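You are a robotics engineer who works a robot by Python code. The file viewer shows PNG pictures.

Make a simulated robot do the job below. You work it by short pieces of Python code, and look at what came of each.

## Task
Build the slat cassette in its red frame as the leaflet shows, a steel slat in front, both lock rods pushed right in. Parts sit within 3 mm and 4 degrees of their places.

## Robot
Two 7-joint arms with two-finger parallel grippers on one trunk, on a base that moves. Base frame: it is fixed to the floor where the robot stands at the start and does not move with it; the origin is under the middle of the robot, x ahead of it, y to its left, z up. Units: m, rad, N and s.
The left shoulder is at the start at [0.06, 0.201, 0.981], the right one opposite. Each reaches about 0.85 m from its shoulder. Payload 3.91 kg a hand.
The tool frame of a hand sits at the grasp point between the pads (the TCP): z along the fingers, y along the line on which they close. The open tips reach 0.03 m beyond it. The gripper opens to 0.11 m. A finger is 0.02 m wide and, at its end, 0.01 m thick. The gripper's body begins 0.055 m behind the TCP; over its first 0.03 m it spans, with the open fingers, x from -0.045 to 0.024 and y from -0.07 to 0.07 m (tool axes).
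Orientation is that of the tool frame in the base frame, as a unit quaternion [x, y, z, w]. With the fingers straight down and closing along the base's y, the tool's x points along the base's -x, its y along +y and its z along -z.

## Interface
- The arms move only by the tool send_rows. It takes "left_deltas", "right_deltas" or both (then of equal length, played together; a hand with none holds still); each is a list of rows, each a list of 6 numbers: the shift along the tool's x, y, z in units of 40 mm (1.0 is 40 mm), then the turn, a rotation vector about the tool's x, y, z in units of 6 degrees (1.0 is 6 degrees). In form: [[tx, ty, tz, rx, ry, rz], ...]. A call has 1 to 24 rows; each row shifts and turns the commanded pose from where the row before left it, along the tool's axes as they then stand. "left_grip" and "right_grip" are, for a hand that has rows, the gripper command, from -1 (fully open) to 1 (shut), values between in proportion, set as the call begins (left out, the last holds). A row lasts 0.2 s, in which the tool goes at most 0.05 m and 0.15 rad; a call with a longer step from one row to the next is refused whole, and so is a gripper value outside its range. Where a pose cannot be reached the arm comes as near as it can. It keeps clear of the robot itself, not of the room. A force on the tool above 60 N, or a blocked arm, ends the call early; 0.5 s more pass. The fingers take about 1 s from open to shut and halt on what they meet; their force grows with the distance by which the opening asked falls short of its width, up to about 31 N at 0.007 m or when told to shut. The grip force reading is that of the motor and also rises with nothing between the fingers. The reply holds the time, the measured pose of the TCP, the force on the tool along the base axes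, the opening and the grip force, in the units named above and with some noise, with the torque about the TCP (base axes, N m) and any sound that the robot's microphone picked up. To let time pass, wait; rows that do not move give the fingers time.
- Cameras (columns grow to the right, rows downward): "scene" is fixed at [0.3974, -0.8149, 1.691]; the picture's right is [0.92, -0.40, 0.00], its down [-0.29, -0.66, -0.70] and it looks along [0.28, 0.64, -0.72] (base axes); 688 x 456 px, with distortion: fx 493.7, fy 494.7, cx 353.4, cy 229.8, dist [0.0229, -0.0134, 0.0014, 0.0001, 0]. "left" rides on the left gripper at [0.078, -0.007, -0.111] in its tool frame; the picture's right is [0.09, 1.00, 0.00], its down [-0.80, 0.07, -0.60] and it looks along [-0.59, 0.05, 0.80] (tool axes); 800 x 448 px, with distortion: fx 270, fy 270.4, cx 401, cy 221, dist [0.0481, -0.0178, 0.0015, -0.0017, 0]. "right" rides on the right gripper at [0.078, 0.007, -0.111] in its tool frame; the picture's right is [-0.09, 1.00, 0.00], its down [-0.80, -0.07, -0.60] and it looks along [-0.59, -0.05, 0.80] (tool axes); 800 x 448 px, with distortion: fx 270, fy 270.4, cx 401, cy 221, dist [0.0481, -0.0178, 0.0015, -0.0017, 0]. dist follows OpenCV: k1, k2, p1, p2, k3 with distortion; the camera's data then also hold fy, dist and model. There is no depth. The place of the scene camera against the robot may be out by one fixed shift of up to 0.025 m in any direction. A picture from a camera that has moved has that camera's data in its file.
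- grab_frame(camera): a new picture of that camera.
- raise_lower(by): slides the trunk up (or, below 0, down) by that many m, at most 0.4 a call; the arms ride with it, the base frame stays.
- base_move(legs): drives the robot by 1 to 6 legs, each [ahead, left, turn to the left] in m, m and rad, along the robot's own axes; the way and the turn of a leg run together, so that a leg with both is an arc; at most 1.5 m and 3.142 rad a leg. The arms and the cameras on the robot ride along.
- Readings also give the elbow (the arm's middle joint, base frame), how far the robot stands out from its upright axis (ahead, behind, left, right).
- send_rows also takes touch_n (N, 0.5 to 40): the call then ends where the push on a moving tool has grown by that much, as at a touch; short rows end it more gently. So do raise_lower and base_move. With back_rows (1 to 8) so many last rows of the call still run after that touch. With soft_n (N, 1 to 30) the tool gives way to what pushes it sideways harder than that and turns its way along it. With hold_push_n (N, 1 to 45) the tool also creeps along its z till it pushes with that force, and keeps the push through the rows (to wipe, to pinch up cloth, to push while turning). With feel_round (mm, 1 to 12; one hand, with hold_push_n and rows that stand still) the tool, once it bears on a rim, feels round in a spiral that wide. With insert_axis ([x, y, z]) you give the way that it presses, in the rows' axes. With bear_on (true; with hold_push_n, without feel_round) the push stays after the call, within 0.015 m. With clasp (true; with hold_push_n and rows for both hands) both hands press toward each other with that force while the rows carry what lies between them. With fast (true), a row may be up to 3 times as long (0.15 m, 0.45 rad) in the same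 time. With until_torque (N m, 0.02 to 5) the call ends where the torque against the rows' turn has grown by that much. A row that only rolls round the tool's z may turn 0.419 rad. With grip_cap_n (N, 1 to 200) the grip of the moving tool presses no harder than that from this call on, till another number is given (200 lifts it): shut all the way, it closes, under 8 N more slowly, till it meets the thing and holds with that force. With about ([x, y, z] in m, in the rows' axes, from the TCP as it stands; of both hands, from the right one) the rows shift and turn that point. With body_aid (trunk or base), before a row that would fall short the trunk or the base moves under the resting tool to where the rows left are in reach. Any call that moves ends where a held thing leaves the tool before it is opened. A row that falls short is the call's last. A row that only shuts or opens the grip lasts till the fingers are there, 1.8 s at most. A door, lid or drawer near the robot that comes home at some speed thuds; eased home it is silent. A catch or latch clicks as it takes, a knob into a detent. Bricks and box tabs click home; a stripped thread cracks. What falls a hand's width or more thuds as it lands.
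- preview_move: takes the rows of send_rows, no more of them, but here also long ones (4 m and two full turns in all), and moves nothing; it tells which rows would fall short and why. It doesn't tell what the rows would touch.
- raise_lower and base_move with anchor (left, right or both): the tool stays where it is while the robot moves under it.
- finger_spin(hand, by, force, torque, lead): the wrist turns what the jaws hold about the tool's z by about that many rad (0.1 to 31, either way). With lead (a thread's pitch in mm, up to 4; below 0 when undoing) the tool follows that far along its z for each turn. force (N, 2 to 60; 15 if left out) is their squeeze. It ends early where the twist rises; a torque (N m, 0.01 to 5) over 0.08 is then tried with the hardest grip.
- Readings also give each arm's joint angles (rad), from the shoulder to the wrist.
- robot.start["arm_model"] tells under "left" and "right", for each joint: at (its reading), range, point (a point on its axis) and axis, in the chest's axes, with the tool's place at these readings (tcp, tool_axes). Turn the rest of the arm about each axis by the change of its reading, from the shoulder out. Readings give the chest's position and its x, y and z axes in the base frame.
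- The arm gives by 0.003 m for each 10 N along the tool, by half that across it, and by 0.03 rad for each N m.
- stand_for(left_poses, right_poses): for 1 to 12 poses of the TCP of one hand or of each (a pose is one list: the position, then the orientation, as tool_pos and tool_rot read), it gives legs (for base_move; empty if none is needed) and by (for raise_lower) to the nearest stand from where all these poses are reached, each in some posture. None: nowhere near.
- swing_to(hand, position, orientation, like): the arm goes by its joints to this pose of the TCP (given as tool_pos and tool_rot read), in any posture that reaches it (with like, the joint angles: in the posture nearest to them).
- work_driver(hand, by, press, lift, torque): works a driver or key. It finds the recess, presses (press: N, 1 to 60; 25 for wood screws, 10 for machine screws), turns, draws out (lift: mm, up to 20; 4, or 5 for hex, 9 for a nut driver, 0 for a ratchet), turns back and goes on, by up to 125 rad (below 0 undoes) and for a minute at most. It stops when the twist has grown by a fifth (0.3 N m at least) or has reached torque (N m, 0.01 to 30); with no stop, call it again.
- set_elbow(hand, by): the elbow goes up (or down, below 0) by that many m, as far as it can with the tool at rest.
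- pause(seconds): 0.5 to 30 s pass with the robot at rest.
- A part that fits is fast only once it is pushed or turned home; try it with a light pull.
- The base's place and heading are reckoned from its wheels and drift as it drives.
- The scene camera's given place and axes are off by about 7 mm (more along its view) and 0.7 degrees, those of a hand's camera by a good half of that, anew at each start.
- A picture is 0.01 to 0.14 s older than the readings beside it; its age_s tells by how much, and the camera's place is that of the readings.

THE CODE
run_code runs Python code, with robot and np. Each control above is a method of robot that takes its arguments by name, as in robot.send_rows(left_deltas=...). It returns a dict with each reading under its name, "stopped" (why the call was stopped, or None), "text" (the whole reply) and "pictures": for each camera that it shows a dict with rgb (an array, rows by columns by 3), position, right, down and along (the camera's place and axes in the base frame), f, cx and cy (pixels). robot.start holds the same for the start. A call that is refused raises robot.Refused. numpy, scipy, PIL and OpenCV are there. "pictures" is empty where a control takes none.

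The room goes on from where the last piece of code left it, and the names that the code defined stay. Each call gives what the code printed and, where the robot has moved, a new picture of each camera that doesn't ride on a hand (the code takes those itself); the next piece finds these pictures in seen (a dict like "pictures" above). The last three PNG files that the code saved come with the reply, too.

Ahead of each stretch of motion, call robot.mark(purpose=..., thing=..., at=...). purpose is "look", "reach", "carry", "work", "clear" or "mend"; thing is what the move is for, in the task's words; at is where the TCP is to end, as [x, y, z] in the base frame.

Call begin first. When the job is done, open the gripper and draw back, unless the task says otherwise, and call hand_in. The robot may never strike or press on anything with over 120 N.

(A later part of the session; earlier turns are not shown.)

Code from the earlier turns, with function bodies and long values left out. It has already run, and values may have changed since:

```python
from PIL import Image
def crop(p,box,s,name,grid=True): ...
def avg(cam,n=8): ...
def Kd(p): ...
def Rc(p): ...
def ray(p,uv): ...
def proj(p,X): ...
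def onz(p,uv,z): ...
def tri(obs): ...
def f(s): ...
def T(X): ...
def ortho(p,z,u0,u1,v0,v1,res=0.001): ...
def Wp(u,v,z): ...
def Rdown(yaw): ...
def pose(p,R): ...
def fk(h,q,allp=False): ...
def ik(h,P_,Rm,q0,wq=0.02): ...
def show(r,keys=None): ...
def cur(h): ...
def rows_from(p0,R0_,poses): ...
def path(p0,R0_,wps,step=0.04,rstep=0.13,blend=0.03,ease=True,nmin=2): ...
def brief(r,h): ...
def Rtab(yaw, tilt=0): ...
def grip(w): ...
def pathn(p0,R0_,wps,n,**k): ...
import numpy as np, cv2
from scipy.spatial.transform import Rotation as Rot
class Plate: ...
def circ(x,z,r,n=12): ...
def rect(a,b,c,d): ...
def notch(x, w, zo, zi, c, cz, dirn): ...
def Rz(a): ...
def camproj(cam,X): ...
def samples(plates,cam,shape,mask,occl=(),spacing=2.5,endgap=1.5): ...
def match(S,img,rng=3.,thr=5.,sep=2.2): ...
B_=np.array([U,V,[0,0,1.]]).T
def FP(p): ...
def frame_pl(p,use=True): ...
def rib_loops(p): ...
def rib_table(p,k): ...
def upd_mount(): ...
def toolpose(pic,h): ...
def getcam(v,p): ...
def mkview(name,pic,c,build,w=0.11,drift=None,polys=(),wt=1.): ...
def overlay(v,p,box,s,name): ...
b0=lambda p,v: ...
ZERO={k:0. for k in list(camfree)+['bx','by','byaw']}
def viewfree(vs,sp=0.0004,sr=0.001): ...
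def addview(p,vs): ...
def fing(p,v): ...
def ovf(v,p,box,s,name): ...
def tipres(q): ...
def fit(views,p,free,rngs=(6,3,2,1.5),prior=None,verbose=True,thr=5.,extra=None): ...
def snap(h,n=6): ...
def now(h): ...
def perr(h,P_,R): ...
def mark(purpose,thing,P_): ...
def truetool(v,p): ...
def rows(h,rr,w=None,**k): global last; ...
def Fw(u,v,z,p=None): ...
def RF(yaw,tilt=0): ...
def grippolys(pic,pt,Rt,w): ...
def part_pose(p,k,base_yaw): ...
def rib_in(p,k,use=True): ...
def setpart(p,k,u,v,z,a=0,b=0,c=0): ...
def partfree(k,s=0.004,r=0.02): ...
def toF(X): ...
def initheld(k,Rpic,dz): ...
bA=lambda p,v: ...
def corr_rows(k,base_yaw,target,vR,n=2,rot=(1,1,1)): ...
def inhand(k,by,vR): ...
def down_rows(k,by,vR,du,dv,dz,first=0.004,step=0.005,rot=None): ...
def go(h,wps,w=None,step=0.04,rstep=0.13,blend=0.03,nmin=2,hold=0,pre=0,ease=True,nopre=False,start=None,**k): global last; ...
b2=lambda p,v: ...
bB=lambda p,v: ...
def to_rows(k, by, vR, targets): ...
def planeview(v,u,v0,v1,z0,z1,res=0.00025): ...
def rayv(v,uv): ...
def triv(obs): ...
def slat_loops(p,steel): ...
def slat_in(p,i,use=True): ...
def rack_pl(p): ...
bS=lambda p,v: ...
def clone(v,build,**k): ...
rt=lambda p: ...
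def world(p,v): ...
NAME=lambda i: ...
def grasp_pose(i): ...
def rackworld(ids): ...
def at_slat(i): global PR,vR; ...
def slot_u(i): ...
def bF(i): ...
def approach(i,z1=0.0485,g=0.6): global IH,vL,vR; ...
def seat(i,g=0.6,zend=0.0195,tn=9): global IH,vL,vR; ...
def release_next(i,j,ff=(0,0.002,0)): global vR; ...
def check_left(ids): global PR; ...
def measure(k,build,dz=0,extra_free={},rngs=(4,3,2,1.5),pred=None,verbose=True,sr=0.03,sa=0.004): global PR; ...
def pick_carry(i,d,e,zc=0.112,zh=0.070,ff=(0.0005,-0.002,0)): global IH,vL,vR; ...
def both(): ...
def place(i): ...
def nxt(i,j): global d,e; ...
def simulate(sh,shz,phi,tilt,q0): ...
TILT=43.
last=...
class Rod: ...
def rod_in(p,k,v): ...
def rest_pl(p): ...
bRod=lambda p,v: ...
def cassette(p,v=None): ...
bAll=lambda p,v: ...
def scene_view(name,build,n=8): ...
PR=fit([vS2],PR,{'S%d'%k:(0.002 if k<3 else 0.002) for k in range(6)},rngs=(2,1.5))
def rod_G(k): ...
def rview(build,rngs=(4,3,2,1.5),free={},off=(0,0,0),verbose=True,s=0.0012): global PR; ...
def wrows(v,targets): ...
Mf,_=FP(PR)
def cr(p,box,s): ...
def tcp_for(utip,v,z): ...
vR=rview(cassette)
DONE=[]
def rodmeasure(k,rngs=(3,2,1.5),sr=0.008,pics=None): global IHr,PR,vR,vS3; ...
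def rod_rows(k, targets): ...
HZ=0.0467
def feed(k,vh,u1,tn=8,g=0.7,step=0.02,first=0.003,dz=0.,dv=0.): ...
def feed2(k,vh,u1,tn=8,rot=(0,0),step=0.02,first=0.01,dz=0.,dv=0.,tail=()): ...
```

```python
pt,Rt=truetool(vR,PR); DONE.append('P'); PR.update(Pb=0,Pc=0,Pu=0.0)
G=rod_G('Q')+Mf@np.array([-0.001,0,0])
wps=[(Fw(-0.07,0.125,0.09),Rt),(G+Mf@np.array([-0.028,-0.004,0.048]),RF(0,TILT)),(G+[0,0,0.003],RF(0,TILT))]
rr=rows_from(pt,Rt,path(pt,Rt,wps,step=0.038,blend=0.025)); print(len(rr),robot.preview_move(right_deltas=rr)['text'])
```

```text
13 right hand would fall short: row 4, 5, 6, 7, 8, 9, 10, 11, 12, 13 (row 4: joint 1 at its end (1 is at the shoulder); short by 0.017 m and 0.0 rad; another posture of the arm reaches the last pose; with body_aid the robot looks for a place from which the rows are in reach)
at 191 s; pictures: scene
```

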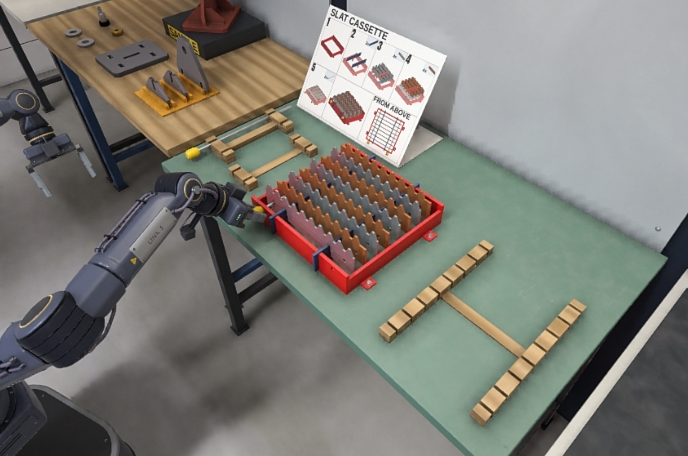

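```python
def chest():
    return np.array(last['chest position']),Rot.from_matrix(np.array(last['chest axes']).T)
def ikw(P_,R,q0,wq=0.02):
    cb,Rb=chest(); q=np.array(q0,float)
    for i in range(3): q,e=ik('right',Rb.inv().apply(P_-cb),(Rb.inv()*R).as_matrix(),q,wq)
    return q,e
def fkw(q):
    cb,Rb=chest(); p,A,ps=fk('right',q,True); return Rb.apply(p)+cb,Rb.as_matrix()@A,[Rb.apply(x)+cb for x in ps]
qn=np.array(last['right_joint angles']); print(toF(fkw(qn)[0]),toF(pt))
for A_ in [(-0.09,0.122,0.11),(-0.14,0.122,0.13)]:
    qa,e=ikw(Fw(*A_),Rt,qn); qb,e2=ikw(Fw(-0.07,0.45,0.11),RF(0,TILT),[-0.3,0.75,-0.33,0.9,-0.55,0.9,0.65]); print(qa.round(2),e,qb.round(2),e2)
    print(robot.preview_move(right_deltas=rows_from(pt,Rt,path(pt,Rt,[(Fw(*A_),Rt)])))['text'])
    for f in np.linspace(0,1,9):
        p,A,ps=fkw(qa+(qb-qa)*f); print(round(f,2),'tcp',toF(p).round(3),'z',(A[:,2]@B_).round(2),'elbow',toF(ps[3]).round(2))
```

```text
[-0.0305  0.1217  0.0621] [-0.029   0.1214  0.0602]
[-2.07 -0.51 -1.85  1.36 -1.2   1.    0.56] 1.2105978581172361e-12 [-0.49  0.8  -0.33  0.89 -0.59  0.97  0.76] 2.681441427598487e-13
every row is in reach
0.0 tcp [-0.09   0.122  0.11 ] z [ 0.68  0.01 -0.73] elbow [-0.51 -0.02  0.23]
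0.12 tcp [-0.115  0.092  0.215] z [ 0.79 -0.05 -0.61] elbow [-0.56 -0.01  0.26]
0.25 tcp [-0.146  0.099  0.303] z [ 0.86 -0.1  -0.5 ] elbow [-0.6   0.02  0.29]
0.38 tcp [-0.171  0.141  0.364] z [ 0.9  -0.13 -0.41] elbow [-0.62  0.06  0.32]
0.5 tcp [-0.178  0.209  0.388] z [ 0.92 -0.13 -0.37] elbow [-0.62  0.12  0.33]
0.62 tcp [-0.164  0.288  0.372] z [ 0.92 -0.11 -0.38] elbow [-0.61  0.17  0.34]
0.75 tcp [-0.134  0.361  0.314] z [ 0.88 -0.08 -0.46] elbow [-0.57  0.22  0.33]
0.88 tcp [-0.099  0.416  0.223] z [ 0.81 -0.04 -0.59] elbow [-0.52  0.25  0.3 ]
1.0 tcp [-0.07  0.45  0.11] z [ 0.68  0.   -0.73] elbow [-0.47  0.27  0.26]
[-1.82 -0.4  -1.63  1.51 -1.12  1.    0.58] 8.466853680481288e-12 [-0.49  0.8  -0.33  0.89 -0.59  0.97  0.76] 2.681441427598487e-13
every row is in reach
0.0 tcp [-0.14   0.122  0.13 ] z [ 0.68  0.01 -0.73] elbow [-0.55 -0.03  0.25]
0.12 tcp [-0.153  0.115  0.215] z [ 0.77 -0.05 -0.63] elbow [-0.59 -0.    0.28]
0.25 tcp [-0.167  0.136  0.283] z [ 0.83 -0.1  -0.54] elbow [-0.61  0.04  0.31]
0.38 tcp [-0.175  0.181  0.326] z [ 0.87 -0.13 -0.48] elbow [-0.62  0.08  0.33]
0.5 tcp [-0.17   0.241  0.34 ] z [ 0.88 -0.13 -0.45] elbow [-0.62  0.13  0.34]
0.62 tcp [-0.152  0.307  0.322] z [ 0.88 -0.11 -0.46] elbow [-0.59  0.18  0.33]
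0.75 tcp [-0.126  0.368  0.274] z [ 0.85 -0.08 -0.53] elbow [-0.56  0.22  0.32]
0.88 tcp [-0.096  0.417  0.2  ] z [ 0.78 -0.05 -0.62] elbow [-0.52  0.26  0.3 ]
1.0 tcp [-0.07  0.45  0.11] z [ 0.68  0.   -0.73] elbow [-0.47  0.27  0.26]
at 191 s; pictures: scene
```

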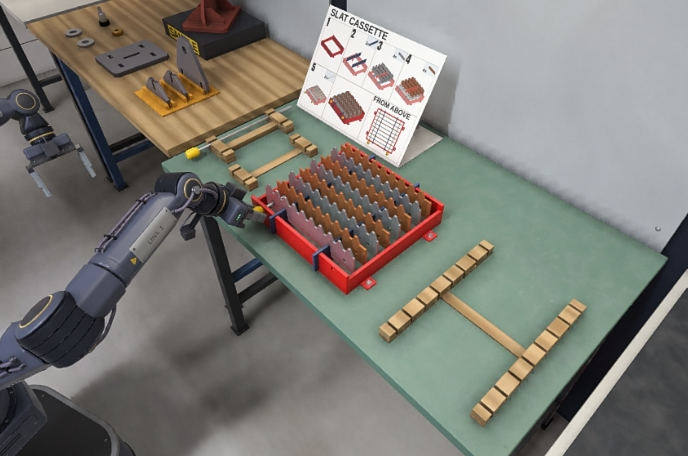

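```python
res_=[]
for via in [(-0.12,0.15,0.12),(-0.16,0.14,0.13),(-0.16,0.2,0.16),(-0.2,0.16,0.13),(-0.2,0.22,0.18),(-0.24,0.18,0.13),(-0.14,0.14,0.22),(-0.25,0.25,0.14),(-0.28,0.2,0.12),(-0.2,0.14,0.22)]:
    wps=[(Fw(-0.07,0.122,0.085),Rt),(Fw(*via),Rt),(G+Mf@np.array([-0.035,-0.004,0.048]),RF(0,TILT)),(G+[0,0,0.003],RF(0,TILT))]
    rr=rows_from(pt,Rt,path(pt,Rt,wps,step=0.038,blend=0.05))
    print(via,len(rr),robot.preview_move(right_deltas=rr)['text'][:170])
```

```text
(-0.12, 0.15, 0.12) 14 right hand would fall short: row 6, 7, 8, 9, 10, 11, 12, 13, 14 (row 6: joint 1 at its end (1 is at the shoulder); short by 0.027 m and 0.0 rad; another posture of the ar
(-0.16, 0.14, 0.13) 15 right hand would fall short: row 7, 8, 9, 10, 11, 12, 13, 14, 15 (row 7: joint 1 at its end (1 is at the shoulder); short by 0.015 m and 0.0 rad; another posture of the a
(-0.16, 0.2, 0.16) 15 right hand would fall short: row 7, 8, 9, 10, 11, 12, 13, 14, 15 (row 7: joint 1 at its end (1 is at the shoulder); short by 0.03 m and 0.0 rad; another posture of the ar
(-0.2, 0.16, 0.13) 16 right hand would fall short: row 8, 9, 10, 11, 12, 13, 14, 15, 16 (row 8: joint 1 at its end (1 is at the shoulder); short by 0.011 m and 0.0 rad; another posture of the 
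(-0.2, 0.22, 0.18) 16 right hand would fall short: row 8, 9, 10, 11, 12, 13, 14, 15, 16 (row 8: joint 1 at its end (1 is at the shoulder); short by 0.03 m and 0.0 rad; another posture of the a
(-0.24, 0.18, 0.13) 17 every row is in reach
(-0.14, 0.14, 0.22) 17 right hand would fall short: row 7, 8, 9, 10, 11, 12, 13, 14, 15, 16 (row 7: joint 1 at its end (1 is at the shoulder); short by 0.003 m and 0.0 rad; another posture of t
(-0.25, 0.25, 0.14) 17 right hand would fall short: row 9, 10, 11, 12, 13, 14, 15, 16, 17 (row 9: joint 1 at its end (1 is at the shoulder); short by 0.024 m and 0.0 rad; another posture of the
(-0.28, 0.2, 0.12) 19 every row is in reach
(-0.2, 0.14, 0.22) 18 right hand would fall short: row 9, 10, 11, 12, 13, 14, 15, 16, 17 (row 9: joint 1 at its end (1 is at the shoulder); short by 0.006 m and 0.0 rad; another posture of the
at 191 s; pictures: scene
```

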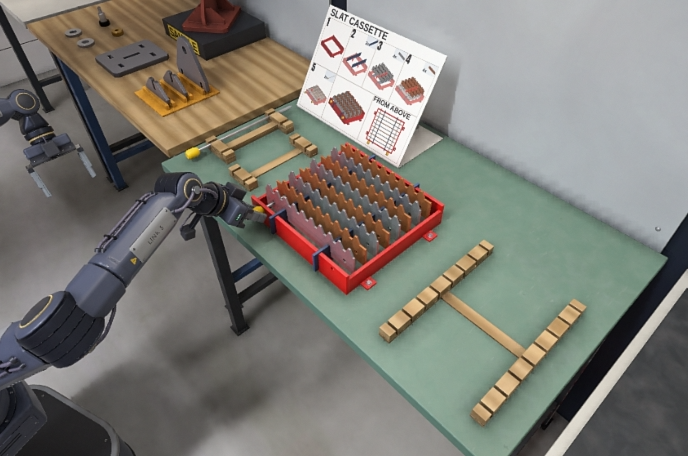

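```python
mark('clear','lock rod',Fw(-0.07,0.122,0.085)); rows('right',[[0]*6],w=0.042)
Rq=snap('right')
mark('reach','second lock rod',G)
wps=[(Fw(-0.07,0.122,0.085),Rt),(Fw(-0.26,0.18,0.125),Rt),(G+Mf@np.array([-0.03,0,0.048]),RF(0,TILT))]
go('right',wps,step=0.038,blend=0.05,start=(pt,Rt))
bQ=lambda p,v: cassette(p)+[rod_in(p,'P',v),rod_in(p,'Q',v)]+rest_pl(p)
vR=rview(bQ); overlay(vR,PR,(0,70,520,290),2.8,'a.png')
vS3=scene_view('vS3',bQ); PR=fit([vS3],PR,dict(Pu=0.003,Pv=0.0005,Pz=0.0005),rngs=(2,1.5))
a=overlay(vS3,PR,(235,185,285,230),16,None); Image.fromarray(np.hstack([a,cr(vS3['pic'],(235,185,285,230),16)])).save('b.png')
```

```text
t 192.1 stop None T [-0.032   0.1235  0.0594] F [-0.4, -0.7, -1.1] M [-0.03, 0.04, -0.02] w 0.0421 gf 0.0 q [-2.234, -0.695, -1.986, 1.203, -1.33, 0.97, 0.538] chest z 0.8515 {'left_mean force': [-0.02, -0.15, -0.08], 'right_mean force': [-1.5, 0.3, 0.78]}
t 196.6 stop None T [-0.0409  0.4511  0.0828] F [-0.2, 0.2, 1.0] M [0.01, 0.0, -0.03] w 0.0417 gf 0.1 q [-0.559, 0.965, -0.733, 0.78, -0.136, 0.894, 0.553] chest z 0.8525 {}
 rows 17 err [2.04 0.33 0.75] [-2.  -5.3 -4.8]
vR108:n619,0.31 

view off [-1.23   -0.3104 -0.8073 -1.3248 -0.5723  2.1226]
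tool [-36.1459 450.4627  82.4661] [-3.4034 -5.3845 -2.6766]
vS3:n441,0.09 
Pu=0.00(3.00) Pv=121.57(0.48) Pz=46.40(0.49)
at 197 s; pictures: scene, a.png, b.png
```

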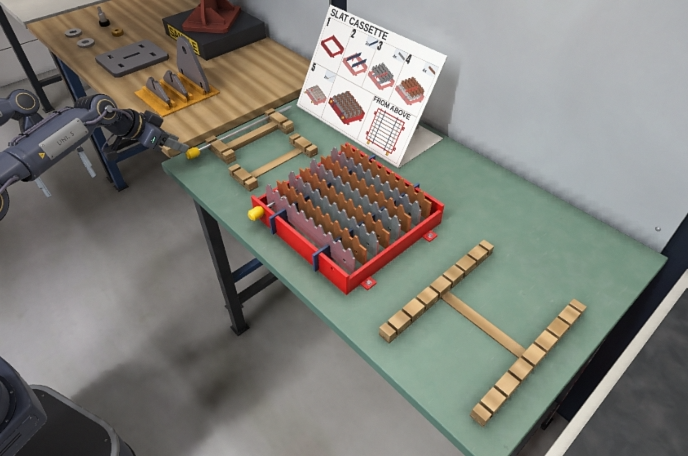

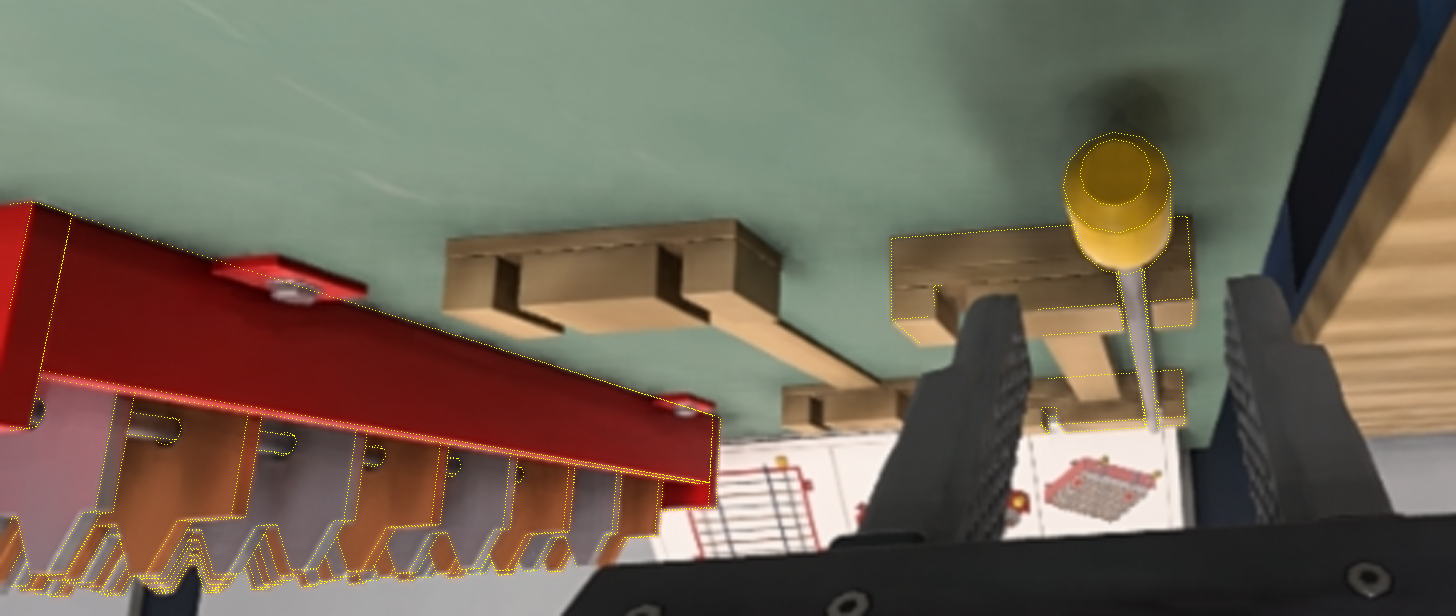

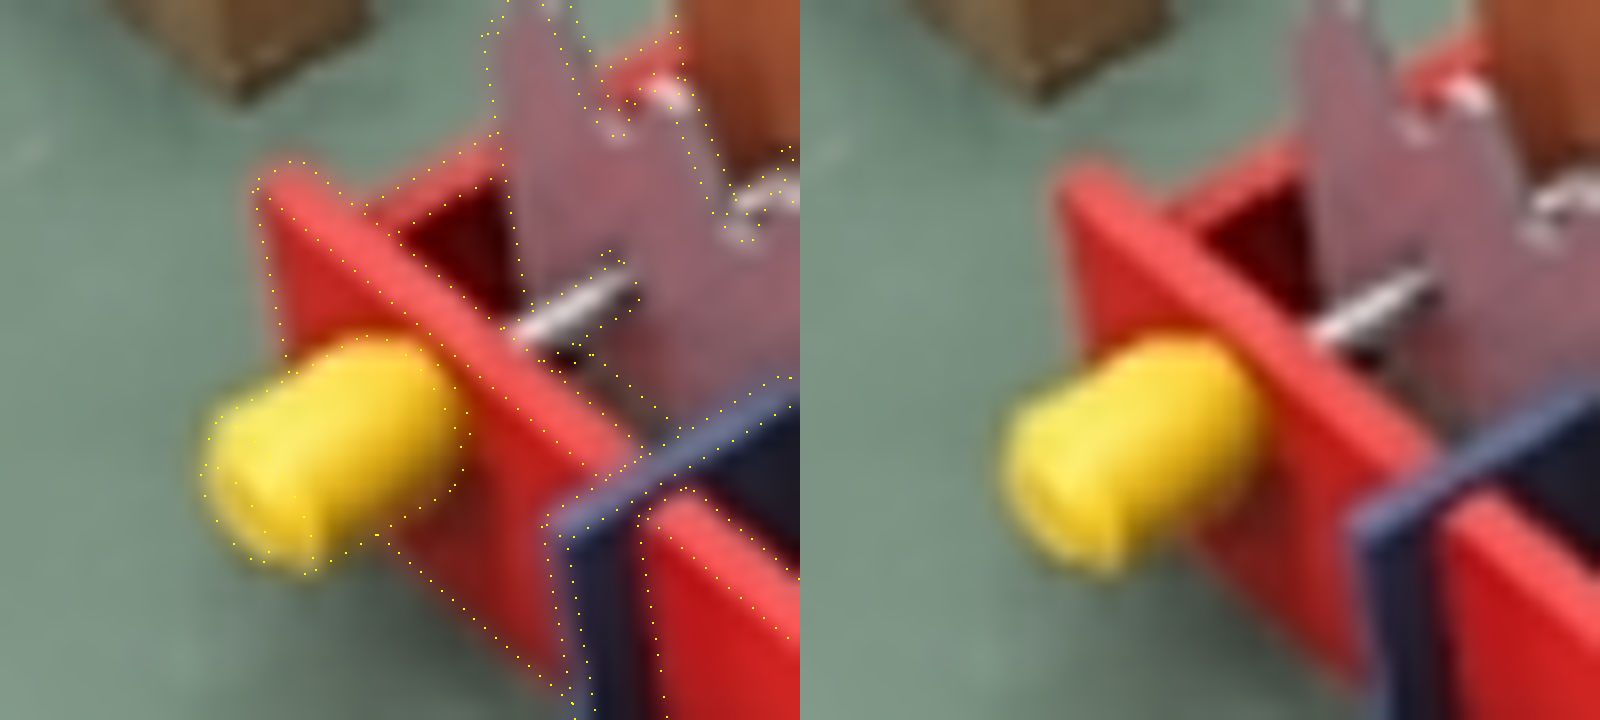

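```python
pt,Rt=truetool(vR,PR); R0r=RF(0,TILT)
def pv(wl):
    rr=rows_from(pt,Rt,[(Fw(*w),R0r) for w in wl]); return robot.preview_move(right_deltas=rr)['text'][:400]
tail=[(-0.365,-0.122,0.06),(-0.3,-0.122,0.06),(-0.22,-0.122,0.06),(-0.14,-0.122,0.06),(-0.07,-0.122,0.06),(-0.025,-0.122,0.06),(-0.08,-0.122,0.1)]
print(pv([(-0.007,0.45,0.034),(-0.007,0.45,0.07),(-0.2,0.33,0.08),(-0.385,0.2,0.095),(-0.39,0.05,0.095),(-0.38,-0.11,0.065)]+tail))
print(pv([(-0.007,0.45,0.034),(-0.007,0.45,0.07),(-0.05,0.40,0.13),(-0.2,0.17,0.135),(-0.38,-0.1,0.135),(-0.38,-0.122,0.065)]+tail))
```

```text
every row is in reach
every row is in reach
at 197 s; pictures: scene
```

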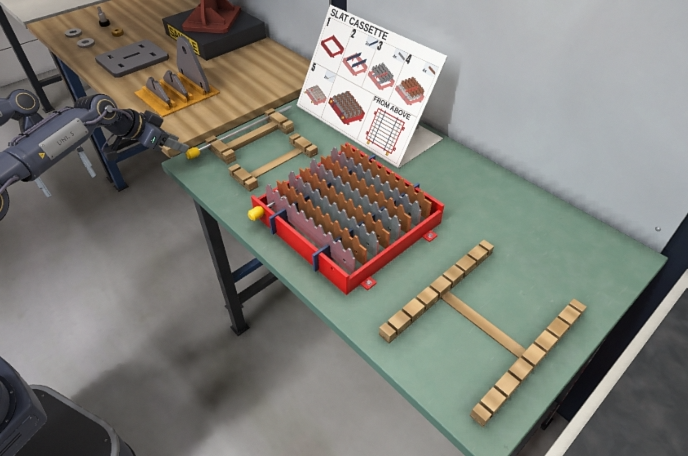

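```python
G=Fw(PR['Qu']-0.0322,PR['Qv'],0.0345); mark('reach','second lock rod',G)
Rq_=Rot.from_rotvec(Mf@np.array([0,0,-0.001]))*R0r
go('right',[(G+[0,0,0.0008],Rq_)],step=0.022,hold=1,start=(pt,Rt))
vR=rview(bQ); overlay(vR,PR,(0,100,600,290),2.4,'a.png'); print('G',toF(G)*1e3)
```

```text
t 197.7 stop None T [-0.0105  0.4504  0.035 ] F [0.8, -0.8, 0.0] M [-0.02, 0.0, 0.01] w 0.0417 gf 0.1 q [-0.463, 1.061, -0.7, 0.71, -0.112, 0.841, 0.548] chest z 0.8526 {}
 rows 5 err [ 1.21 -1.53 -0.77] [ 3.1  0.6 -1.9]
vR109:n552,0.39 

view off [-0.5116  0.5939 -0.5417 -1.7515 -0.9792  0.0492]
tool [ -6.2049 448.9263  34.0484] [ 1.0748  0.2775 -2.8783]
G [ -7.1373 449.7762  34.5   ]
at 198 s; pictures: scene, a.png
```

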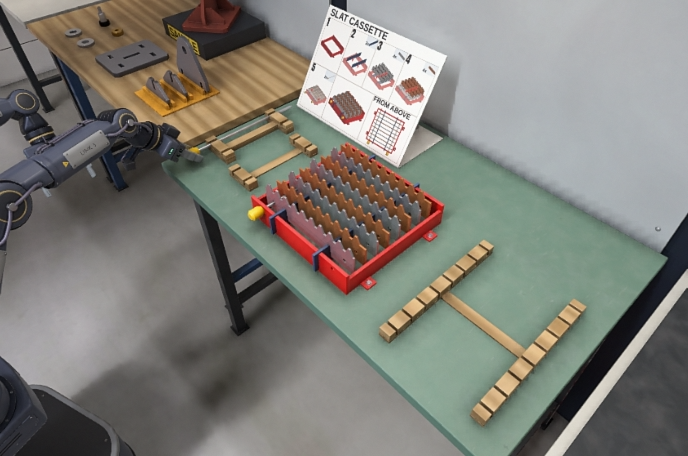

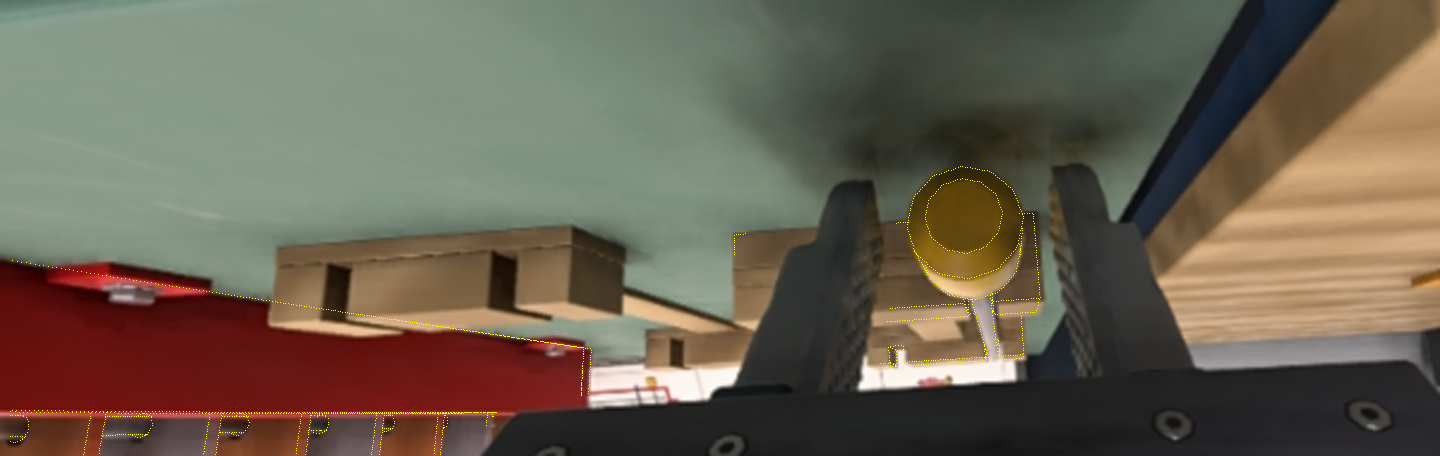

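```python
pt,Rt=truetool(vR,PR); p1=pt+Mf@np.array([-0.0009,0.0008,0]); R1_=Rt
rows('right',rows_from(pt,Rt,[(p1,R1_)])+[[0]*6]*2,w=0)
assert 0.022<last['right_gripper_width']<0.027
M_,o_=part_pose(PR,'Q',0); IHr=(R1_.as_matrix().T@M_,R1_.inv().apply(o_-p1),0); print(IHr[1]*1e3)
Rh_=Rot.from_rotvec(Mf@np.array([0,-0.004,0]))*Rot.from_matrix(Mf@IHr[0].T)
rows_pre=None
wps=[(p1+[0,0,0.035],R1_),(Fw(-0.06,0.39,0.14),Rh_),(Fw(-0.385,-0.105,0.135),Rh_),(tcp_for(-0.022,-0.122,HZ+0.004),Rh_),(tcp_for(-0.012,-0.122,HZ+0.002),Rh_)]
mark('carry','second lock rod',wps[-1][0])
go('right',wps,step=0.042,blend=0.022,hold=1,start=(p1,R1_))
ih=rodmeasure('Q',rngs=(4,3,2,1.5))
a=overlay(vR,PR,(365,160,445,270),8,None); b=overlay(vS3,PR,(255,230,365,340),8,None); Image.fromarray(np.hstack([a,b])).save('a.png'); crop(vR['pic'],(380,215,450,270),16,'c.png')
```

```text
t 198.7 stop None T [-0.0116  0.4513  0.0346] F [-0.6, -0.8, 0.5] M [-0.01, -0.04, 0.03] w 0.025 gf 31.1 q [-0.464, 1.061, -0.7, 0.709, -0.112, 0.845, 0.548] chest z 0.8525 {'left_mean force': [-0.34, -0.13, 0.62], 'right_mean force': [0.35, 0.14, -0.13]}
[-14.843    0.1288  31.2542]
t 204.3 stop None T [-0.3686 -0.1221  0.0617] F [-0.5, -0.3, -1.1] M [-0.03, 0.13, 0.0] w 0.025 gf 30.6 q [-0.726, -1.08, -0.775, 1.829, -1.173, 1.246, 0.012] chest z 0.8527 {}
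 rows 22 err [-0.67 -2.53  1.82] [ 2.2  3.7 -0.6]
vR110:n205,0.16 vS3:n528,0.10 [ 0.2 -0.3  0. ]
Qu=-333.16(0.80) Qv=-124.64(0.43) Qz=49.65(0.52) Qb=0.28(3.59) Qc=0.50(2.32)
knob [-333.1577 -124.6368   49.653 ] tip [ -13.0722 -124.4768   49.5636] in-hand shift [ 0.0781 -0.1067  0.0067] axis change [ 0.0274 -0.041   0.0295]
at 204 s; pictures: scene, a.png, c.png
```

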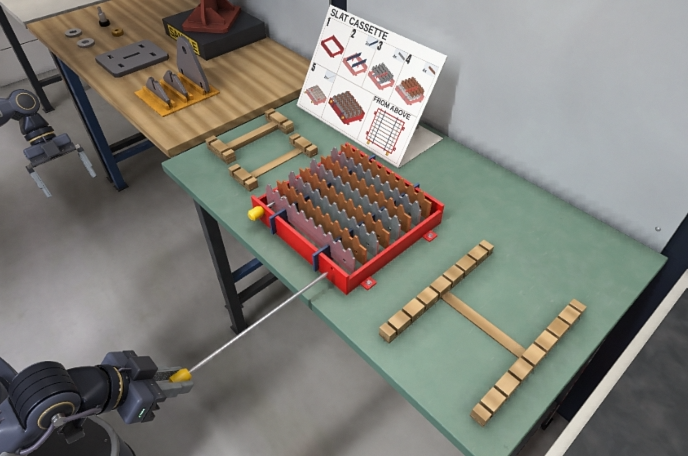

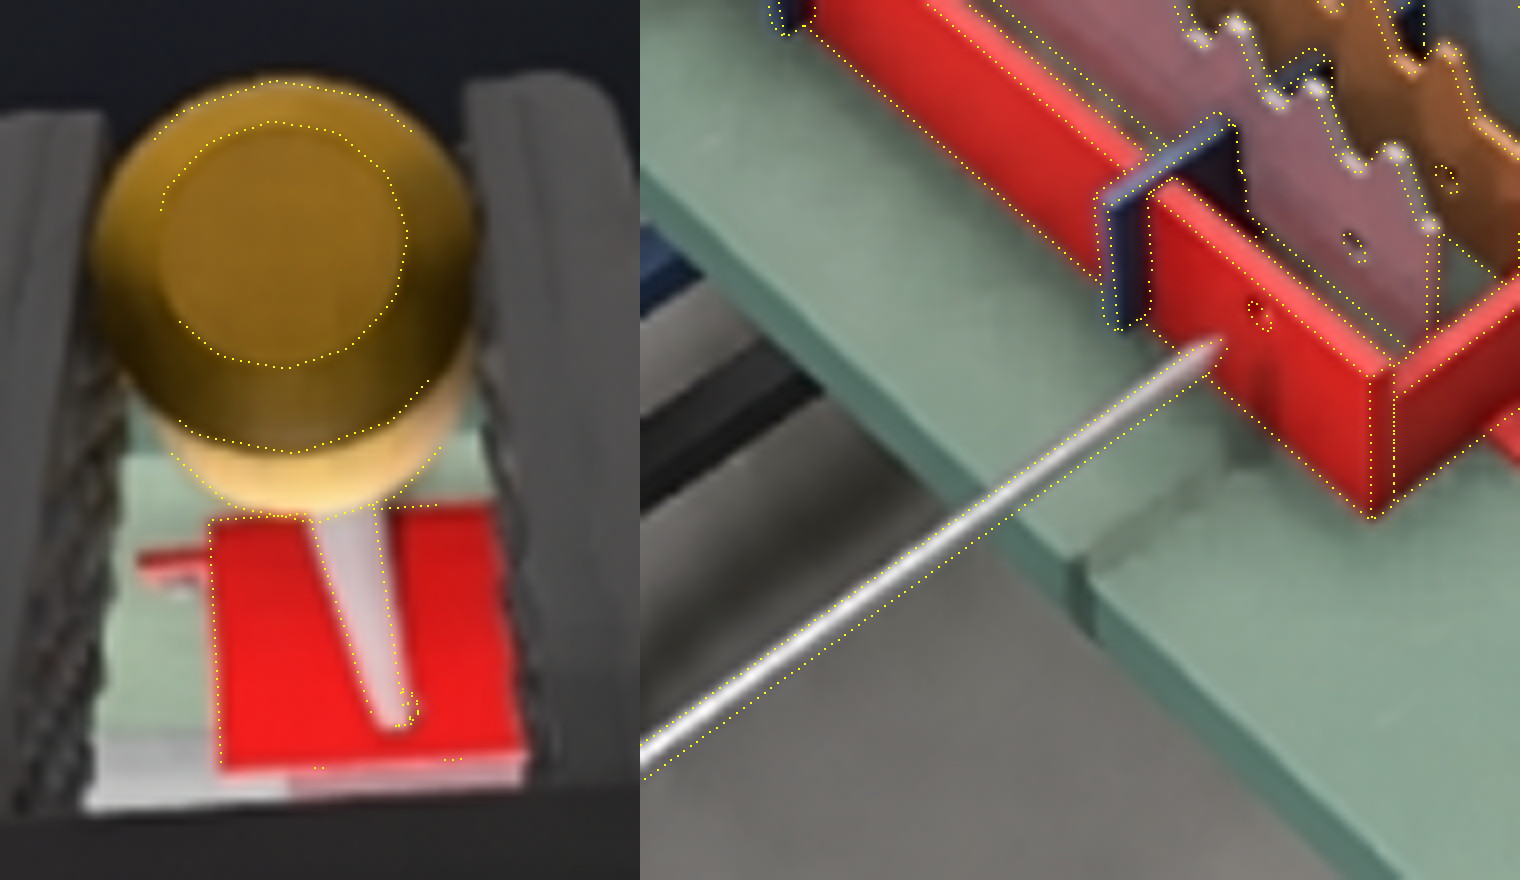

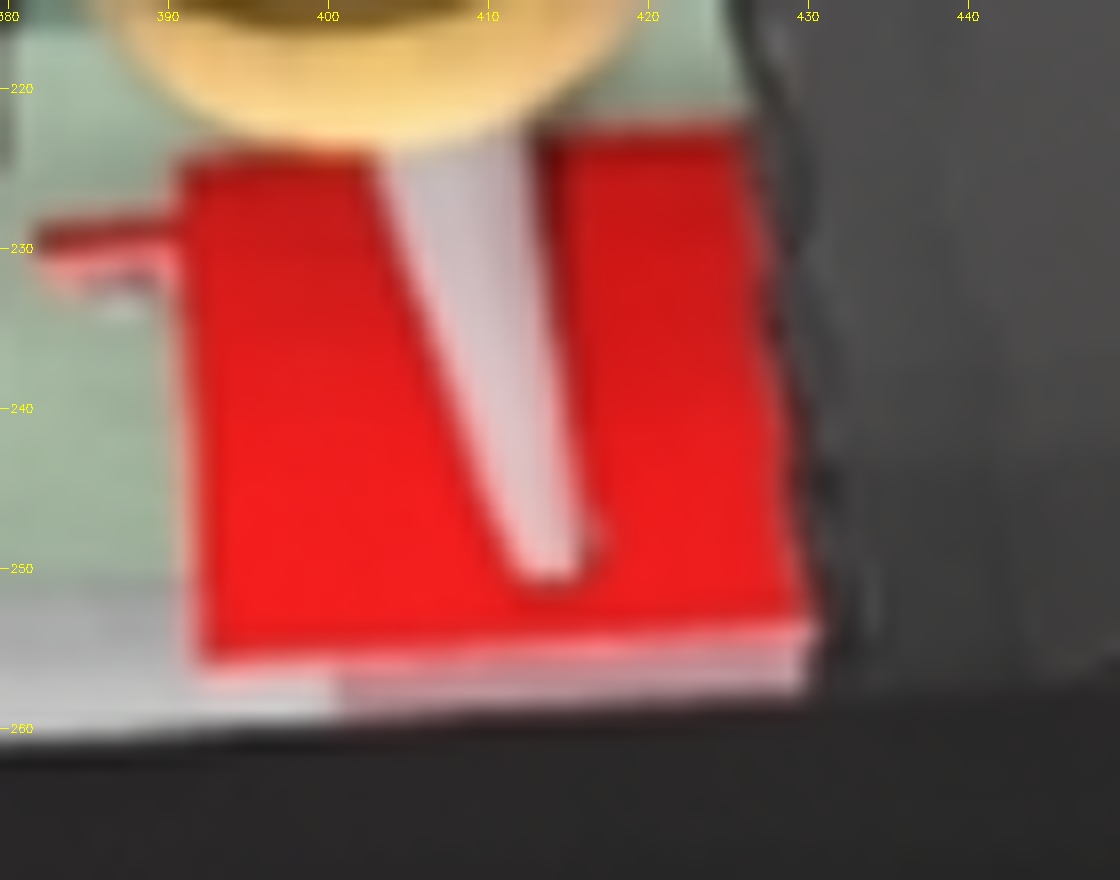

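```python
IHr=ih
mark('work','second lock rod',tcp_for(0.320,-0.122,HZ))
feed2('Q',-0.122,0.12,first=0.005,dz=0.0001,dv=0.0002)
ih=rodmeasure('Q'); overlay(vS3,PR,(200,220,400,360),6,'a.png')
```

```text
t 210.0 stop None T [-0.236  -0.1202  0.0588] F [0.7, -1.5, -1.1] M [-0.04, 0.09, -0.18] w 0.0249 gf 30.9 q [-1.127, -0.913, -1.084, 1.559, -1.279, 1.14, 0.084] chest z 0.8529 {}
F table [ 0.162  -1.6473 -1.1   ] M [-0.0078  0.0982 -0.18  ]
vR111:n250,0.16 vS3:n454,0.09 [ 0.2 -0.2 -0.1]
Qu=-200.50(0.84) Qv=-122.13(0.42) Qz=47.53(0.47) Qb=1.99(4.51) Qc=-3.35(2.92)
knob [-200.4953 -122.1319   47.5294] tip [ 119.5878 -123.2028   46.8924] in-hand shift [ 0.0601 -0.0697 -0.0454] axis change [ 0.6523 -3.5399  0.6922]
at 210 s; pictures: scene, a.png
```

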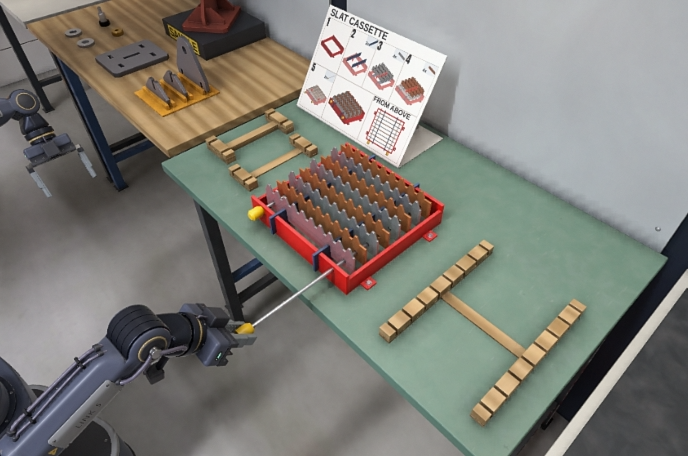

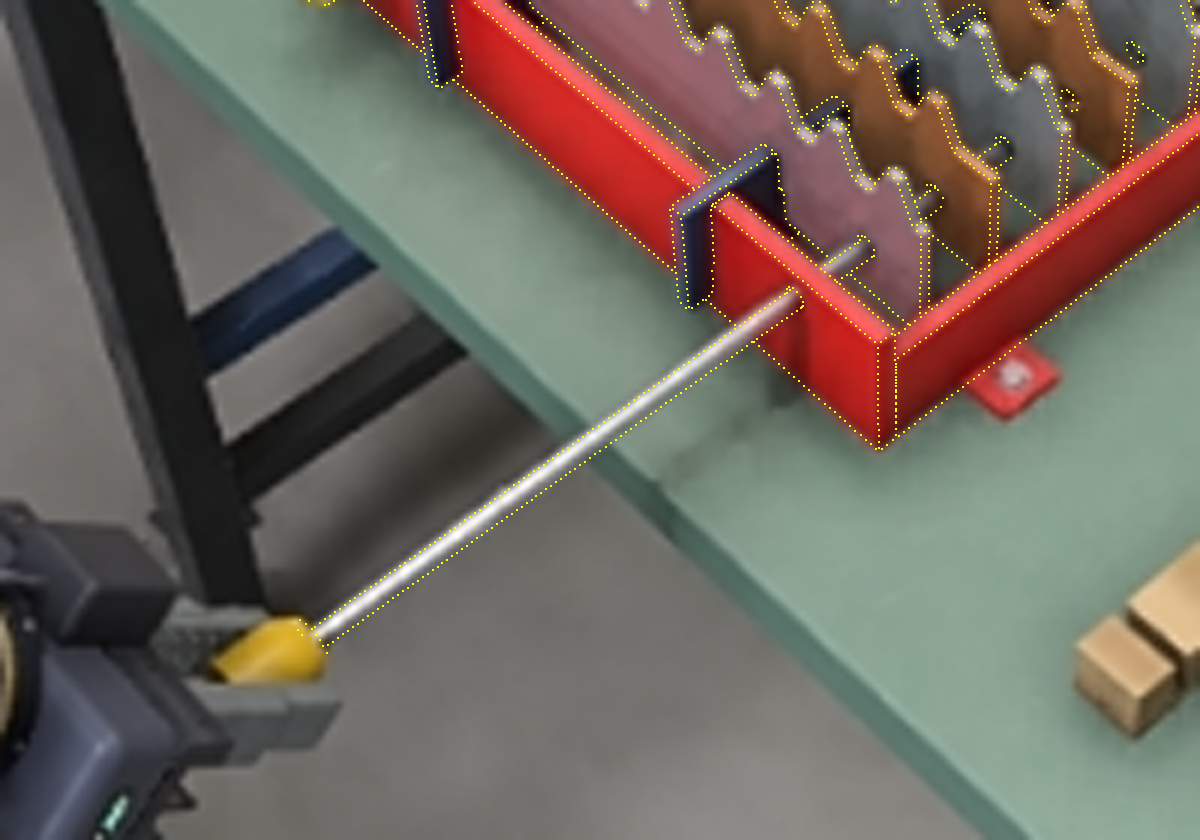

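```python
feed2('Q',-0.122,0.255,rot=(0,-0.005),dz=0.0005,dv=-0.0005)
ih=rodmeasure('Q'); overlay(vS3,PR,(260,180,460,320),6,'a.png')
```

```text
t 215.8 stop None T [-0.1023 -0.1206  0.0585] F [0.3, -0.5, 1.1] M [0.01, -0.14, -0.11] w 0.0249 gf 31.0 q [-1.639, -0.892, -1.4, 1.098, -1.351, 1.133, -0.002] chest z 0.8532 {}
F table [ 0.1169 -0.5713  1.1   ] M [-0.0371 -0.1354 -0.11  ]
vR112:n498,0.22 vS3:n387,0.09 [ 0.1 -0.  -0.2]
Qu=-66.16(0.60) Qv=-121.82(0.34) Qz=46.33(0.34) Qb=-5.02(6.15) Qc=-4.47(5.91)
knob [ -66.1608 -121.8201   46.3328] tip [ 253.9175 -123.2531   47.9367] in-hand shift [ 0.0305 -0.0115 -0.0744] axis change [ 2.0708 -1.8266  2.2222]
at 216 s; pictures: scene, a.png
```

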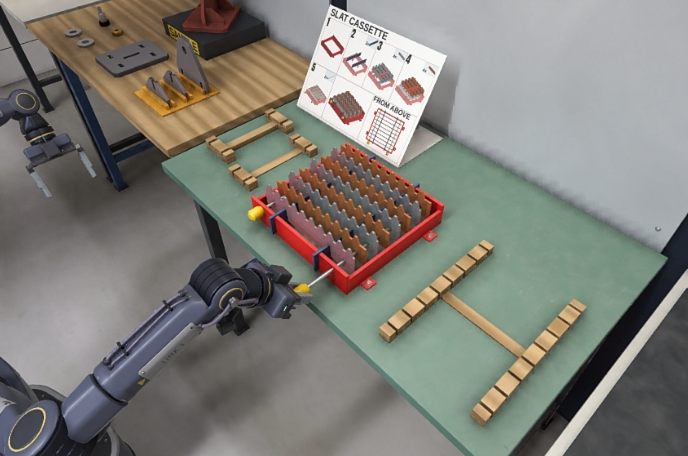

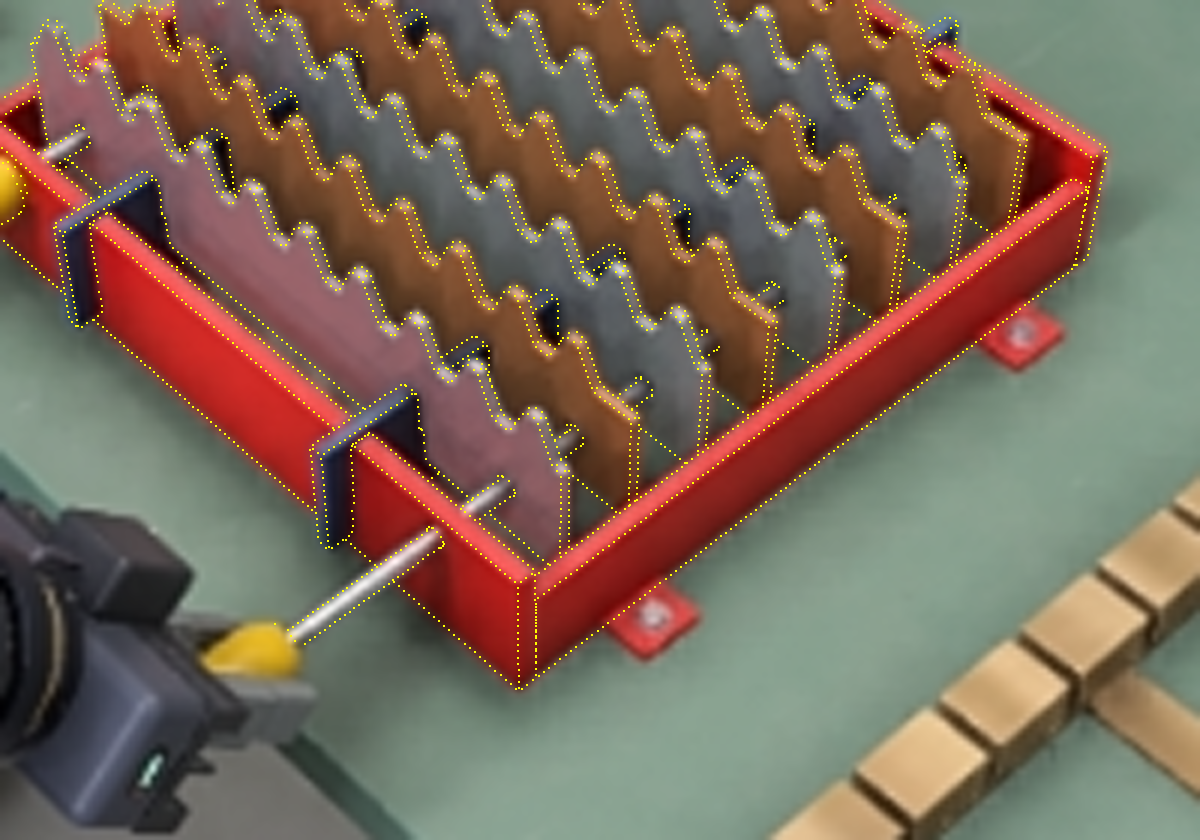

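```python
feed2('Q',-0.122,0.310,tn=10,rot=(-0.003,-0.002),dz=0.0007,dv=-0.0003,tail=(0.315,0.319,0.323,0.327))
ih=rodmeasure('Q'); crop(vS3['pic'],(295,245,365,300),16,'b.png')
```

```text
t 219.5 stop stopped in row 8 (right hand): the force on the tool changed by as much as was asked; the commanded pose now lies on the row's line, as far along as the tool got T [-0.0346 -0.1199  0.0591] F [-2.9, -2.2, 1.5] M [-0.02, 0.03, -0.07] w 0.0249 gf 31.0 q [-1.95, -0.935, -1.518, 0.724, -1.395, 1.175, -0.141] chest z 0.8532 {}
F table [-3.4661 -1.1118  1.5   ] M [-0.0089  0.0349 -0.07  ]
vR113:n755,0.24 vS3:n298,0.08 [ 0.1 -0.  -0.2]
Qu=1.09(0.43) Qv=-121.49(0.26) Qz=46.71(0.24) Qb=-2.22(6.26) Qc=-4.98(6.46)
knob [   1.0913 -121.4926   46.7144] tip [ 321.172  -123.0884   47.4234] in-hand shift [ 0.0483 -0.0029 -0.0918] axis change [ 3.3054 -0.8808  3.5445]
at 219 s; pictures: scene, b.png
```

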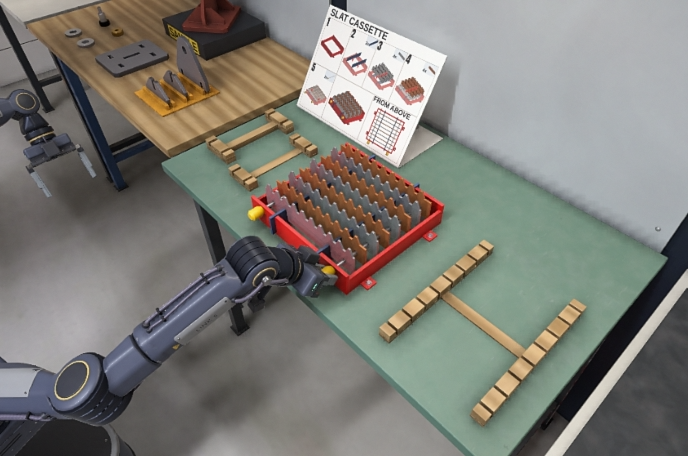

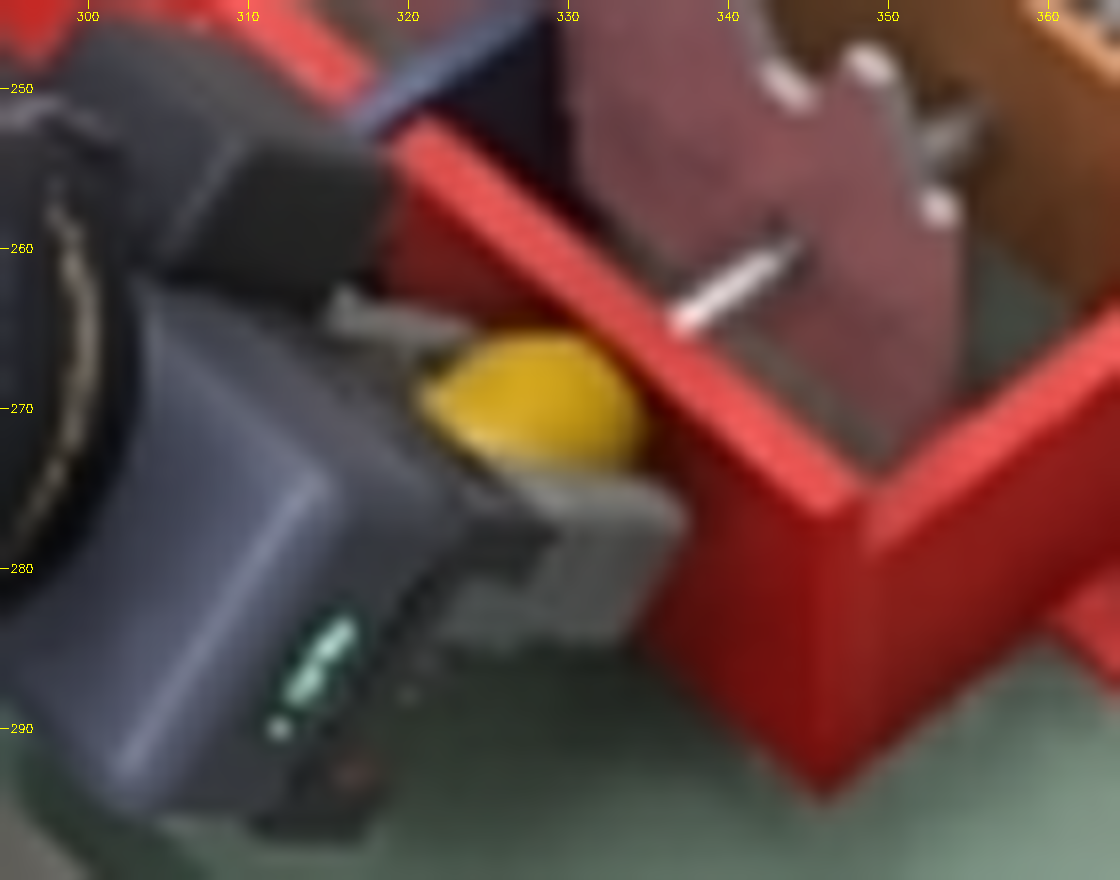

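```python
pt,Rt=truetool(vR,PR); DONE.append('Q'); PR.update(Qb=0,Qc=0,Qu=0.0)
end=Fw(-0.17,-0.122,0.17)
mark('clear','second lock rod',end); rows('right',[[0]*6],w=0.042)
go('right',[(Fw(-0.07,-0.122,0.085),Rt),(end,Rt)],step=0.035,start=(pt,Rt))
bE=lambda p,v: cassette(p)+[rod_in(p,'P',v),rod_in(p,'Q',v)]
vR=rview(bE,free=dict(Pu=.003,Qu=.003,Pv=.0005,Qv=.0005,Pz=.0005,Qz=.0005)); overlay(vR,PR,(280,60,760,260),3,'a.png')
vS3=scene_view('vS3',bE,10)
fr={}
for i in range(8): fr.update({'s%du'%i:.001,'s%dv'%i:.001,'s%dz'%i:.003,'s%da'%i:.015})
PRf=fit([vR,vS3],PR,dict(fr,Az=.003,Bz=.003,Ab=.01,Bb=.01,**viewfree([vR],0.001,0.002)),rngs=(2,1.5),prior=ZERO)
crop(vS3['pic'],(235,130,460,310),6,'b.png',grid=False); overlay(vS3,PR,(235,130,460,310),6,'c.png')
```

```text
t 220.2 stop None T [-0.0344 -0.1194  0.0581] F [0.5, 0.2, -0.6] M [0.02, -0.02, 0.0] w 0.0418 gf 0.1 q [-1.953, -0.935, -1.52, 0.721, -1.395, 1.176, -0.141] chest z 0.8531 {'left_mean force': [0.04, -0.09, -0.12], 'right_mean force': [-1.14, -0.6, 0.85]}
t 222.1 stop None T [-0.1733 -0.1185  0.1697] F [0.4, -0.3, -0.3] M [0.02, -0.01, -0.01] w 0.0418 gf 0.0 q [-1.468, -0.705, -1.194, 1.077, -1.192, 1.33, -0.035] chest z 0.8531 {}
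 rows 7 err [-0.37  1.89  1.36] [ 1.9  6.4 -1.7]
vR114:n739,0.21 
Pu=0.79(0.64) Qu=0.37(1.30) Pv=121.61(0.44) Qv=-121.52(0.33) Pz=46.53(0.36) Qz=46.74(0.48)
view off [ 1.2337 -0.2923 -0.3975 -0.5898 -0.6582  1.3207]
tool [-169.2831 -120.6448  171.0207] [ 2.7241  1.4854 -4.3476]
vR114:n732,0.19 vS3:n375,0.08 
s0u=35.37(0.51) s0v=-0.13(0.39) s0z=23.92(0.51) s0a=-0.92(4.45) s1u=103.55(0.87) s1v=-0.09(0.72) s1z=23.05(1.64) s1a=-0.73(10.63) s2u=171.28(0.92) s2v=0.06(0.76) s2z=23.58(1.87) s2a=0.66(11.80) s3u=239.22(0.99) s3v=0.09(0.80) s3z=23.35(2.05) s3a=1.69(13.72) s4u=69.05(0.89) s4v=0.28(0.67) s4z=23.49(1.53) s4a=-3.89(11.27) s5u=136.96(0.93) s5v=0.16(0.78) s5z=22.82(1.89) s5a=0.20(12.52) s6u=205.54(0.96) s6v=0.14(0.83) s6z=23.21(2.13) s6a=1.10(12.58) s7u=273.60(0.96) s7v=0.13(0.75) s7z=23.00(1.58) s7a=1.66(10.75) Az=10.54(1.15) Bz=7.74(1.53) Ab=-4.40(7.17) Bb=-1.08(8.80)
at 222 s; pictures: scene, a.png, b.png, c.png
```

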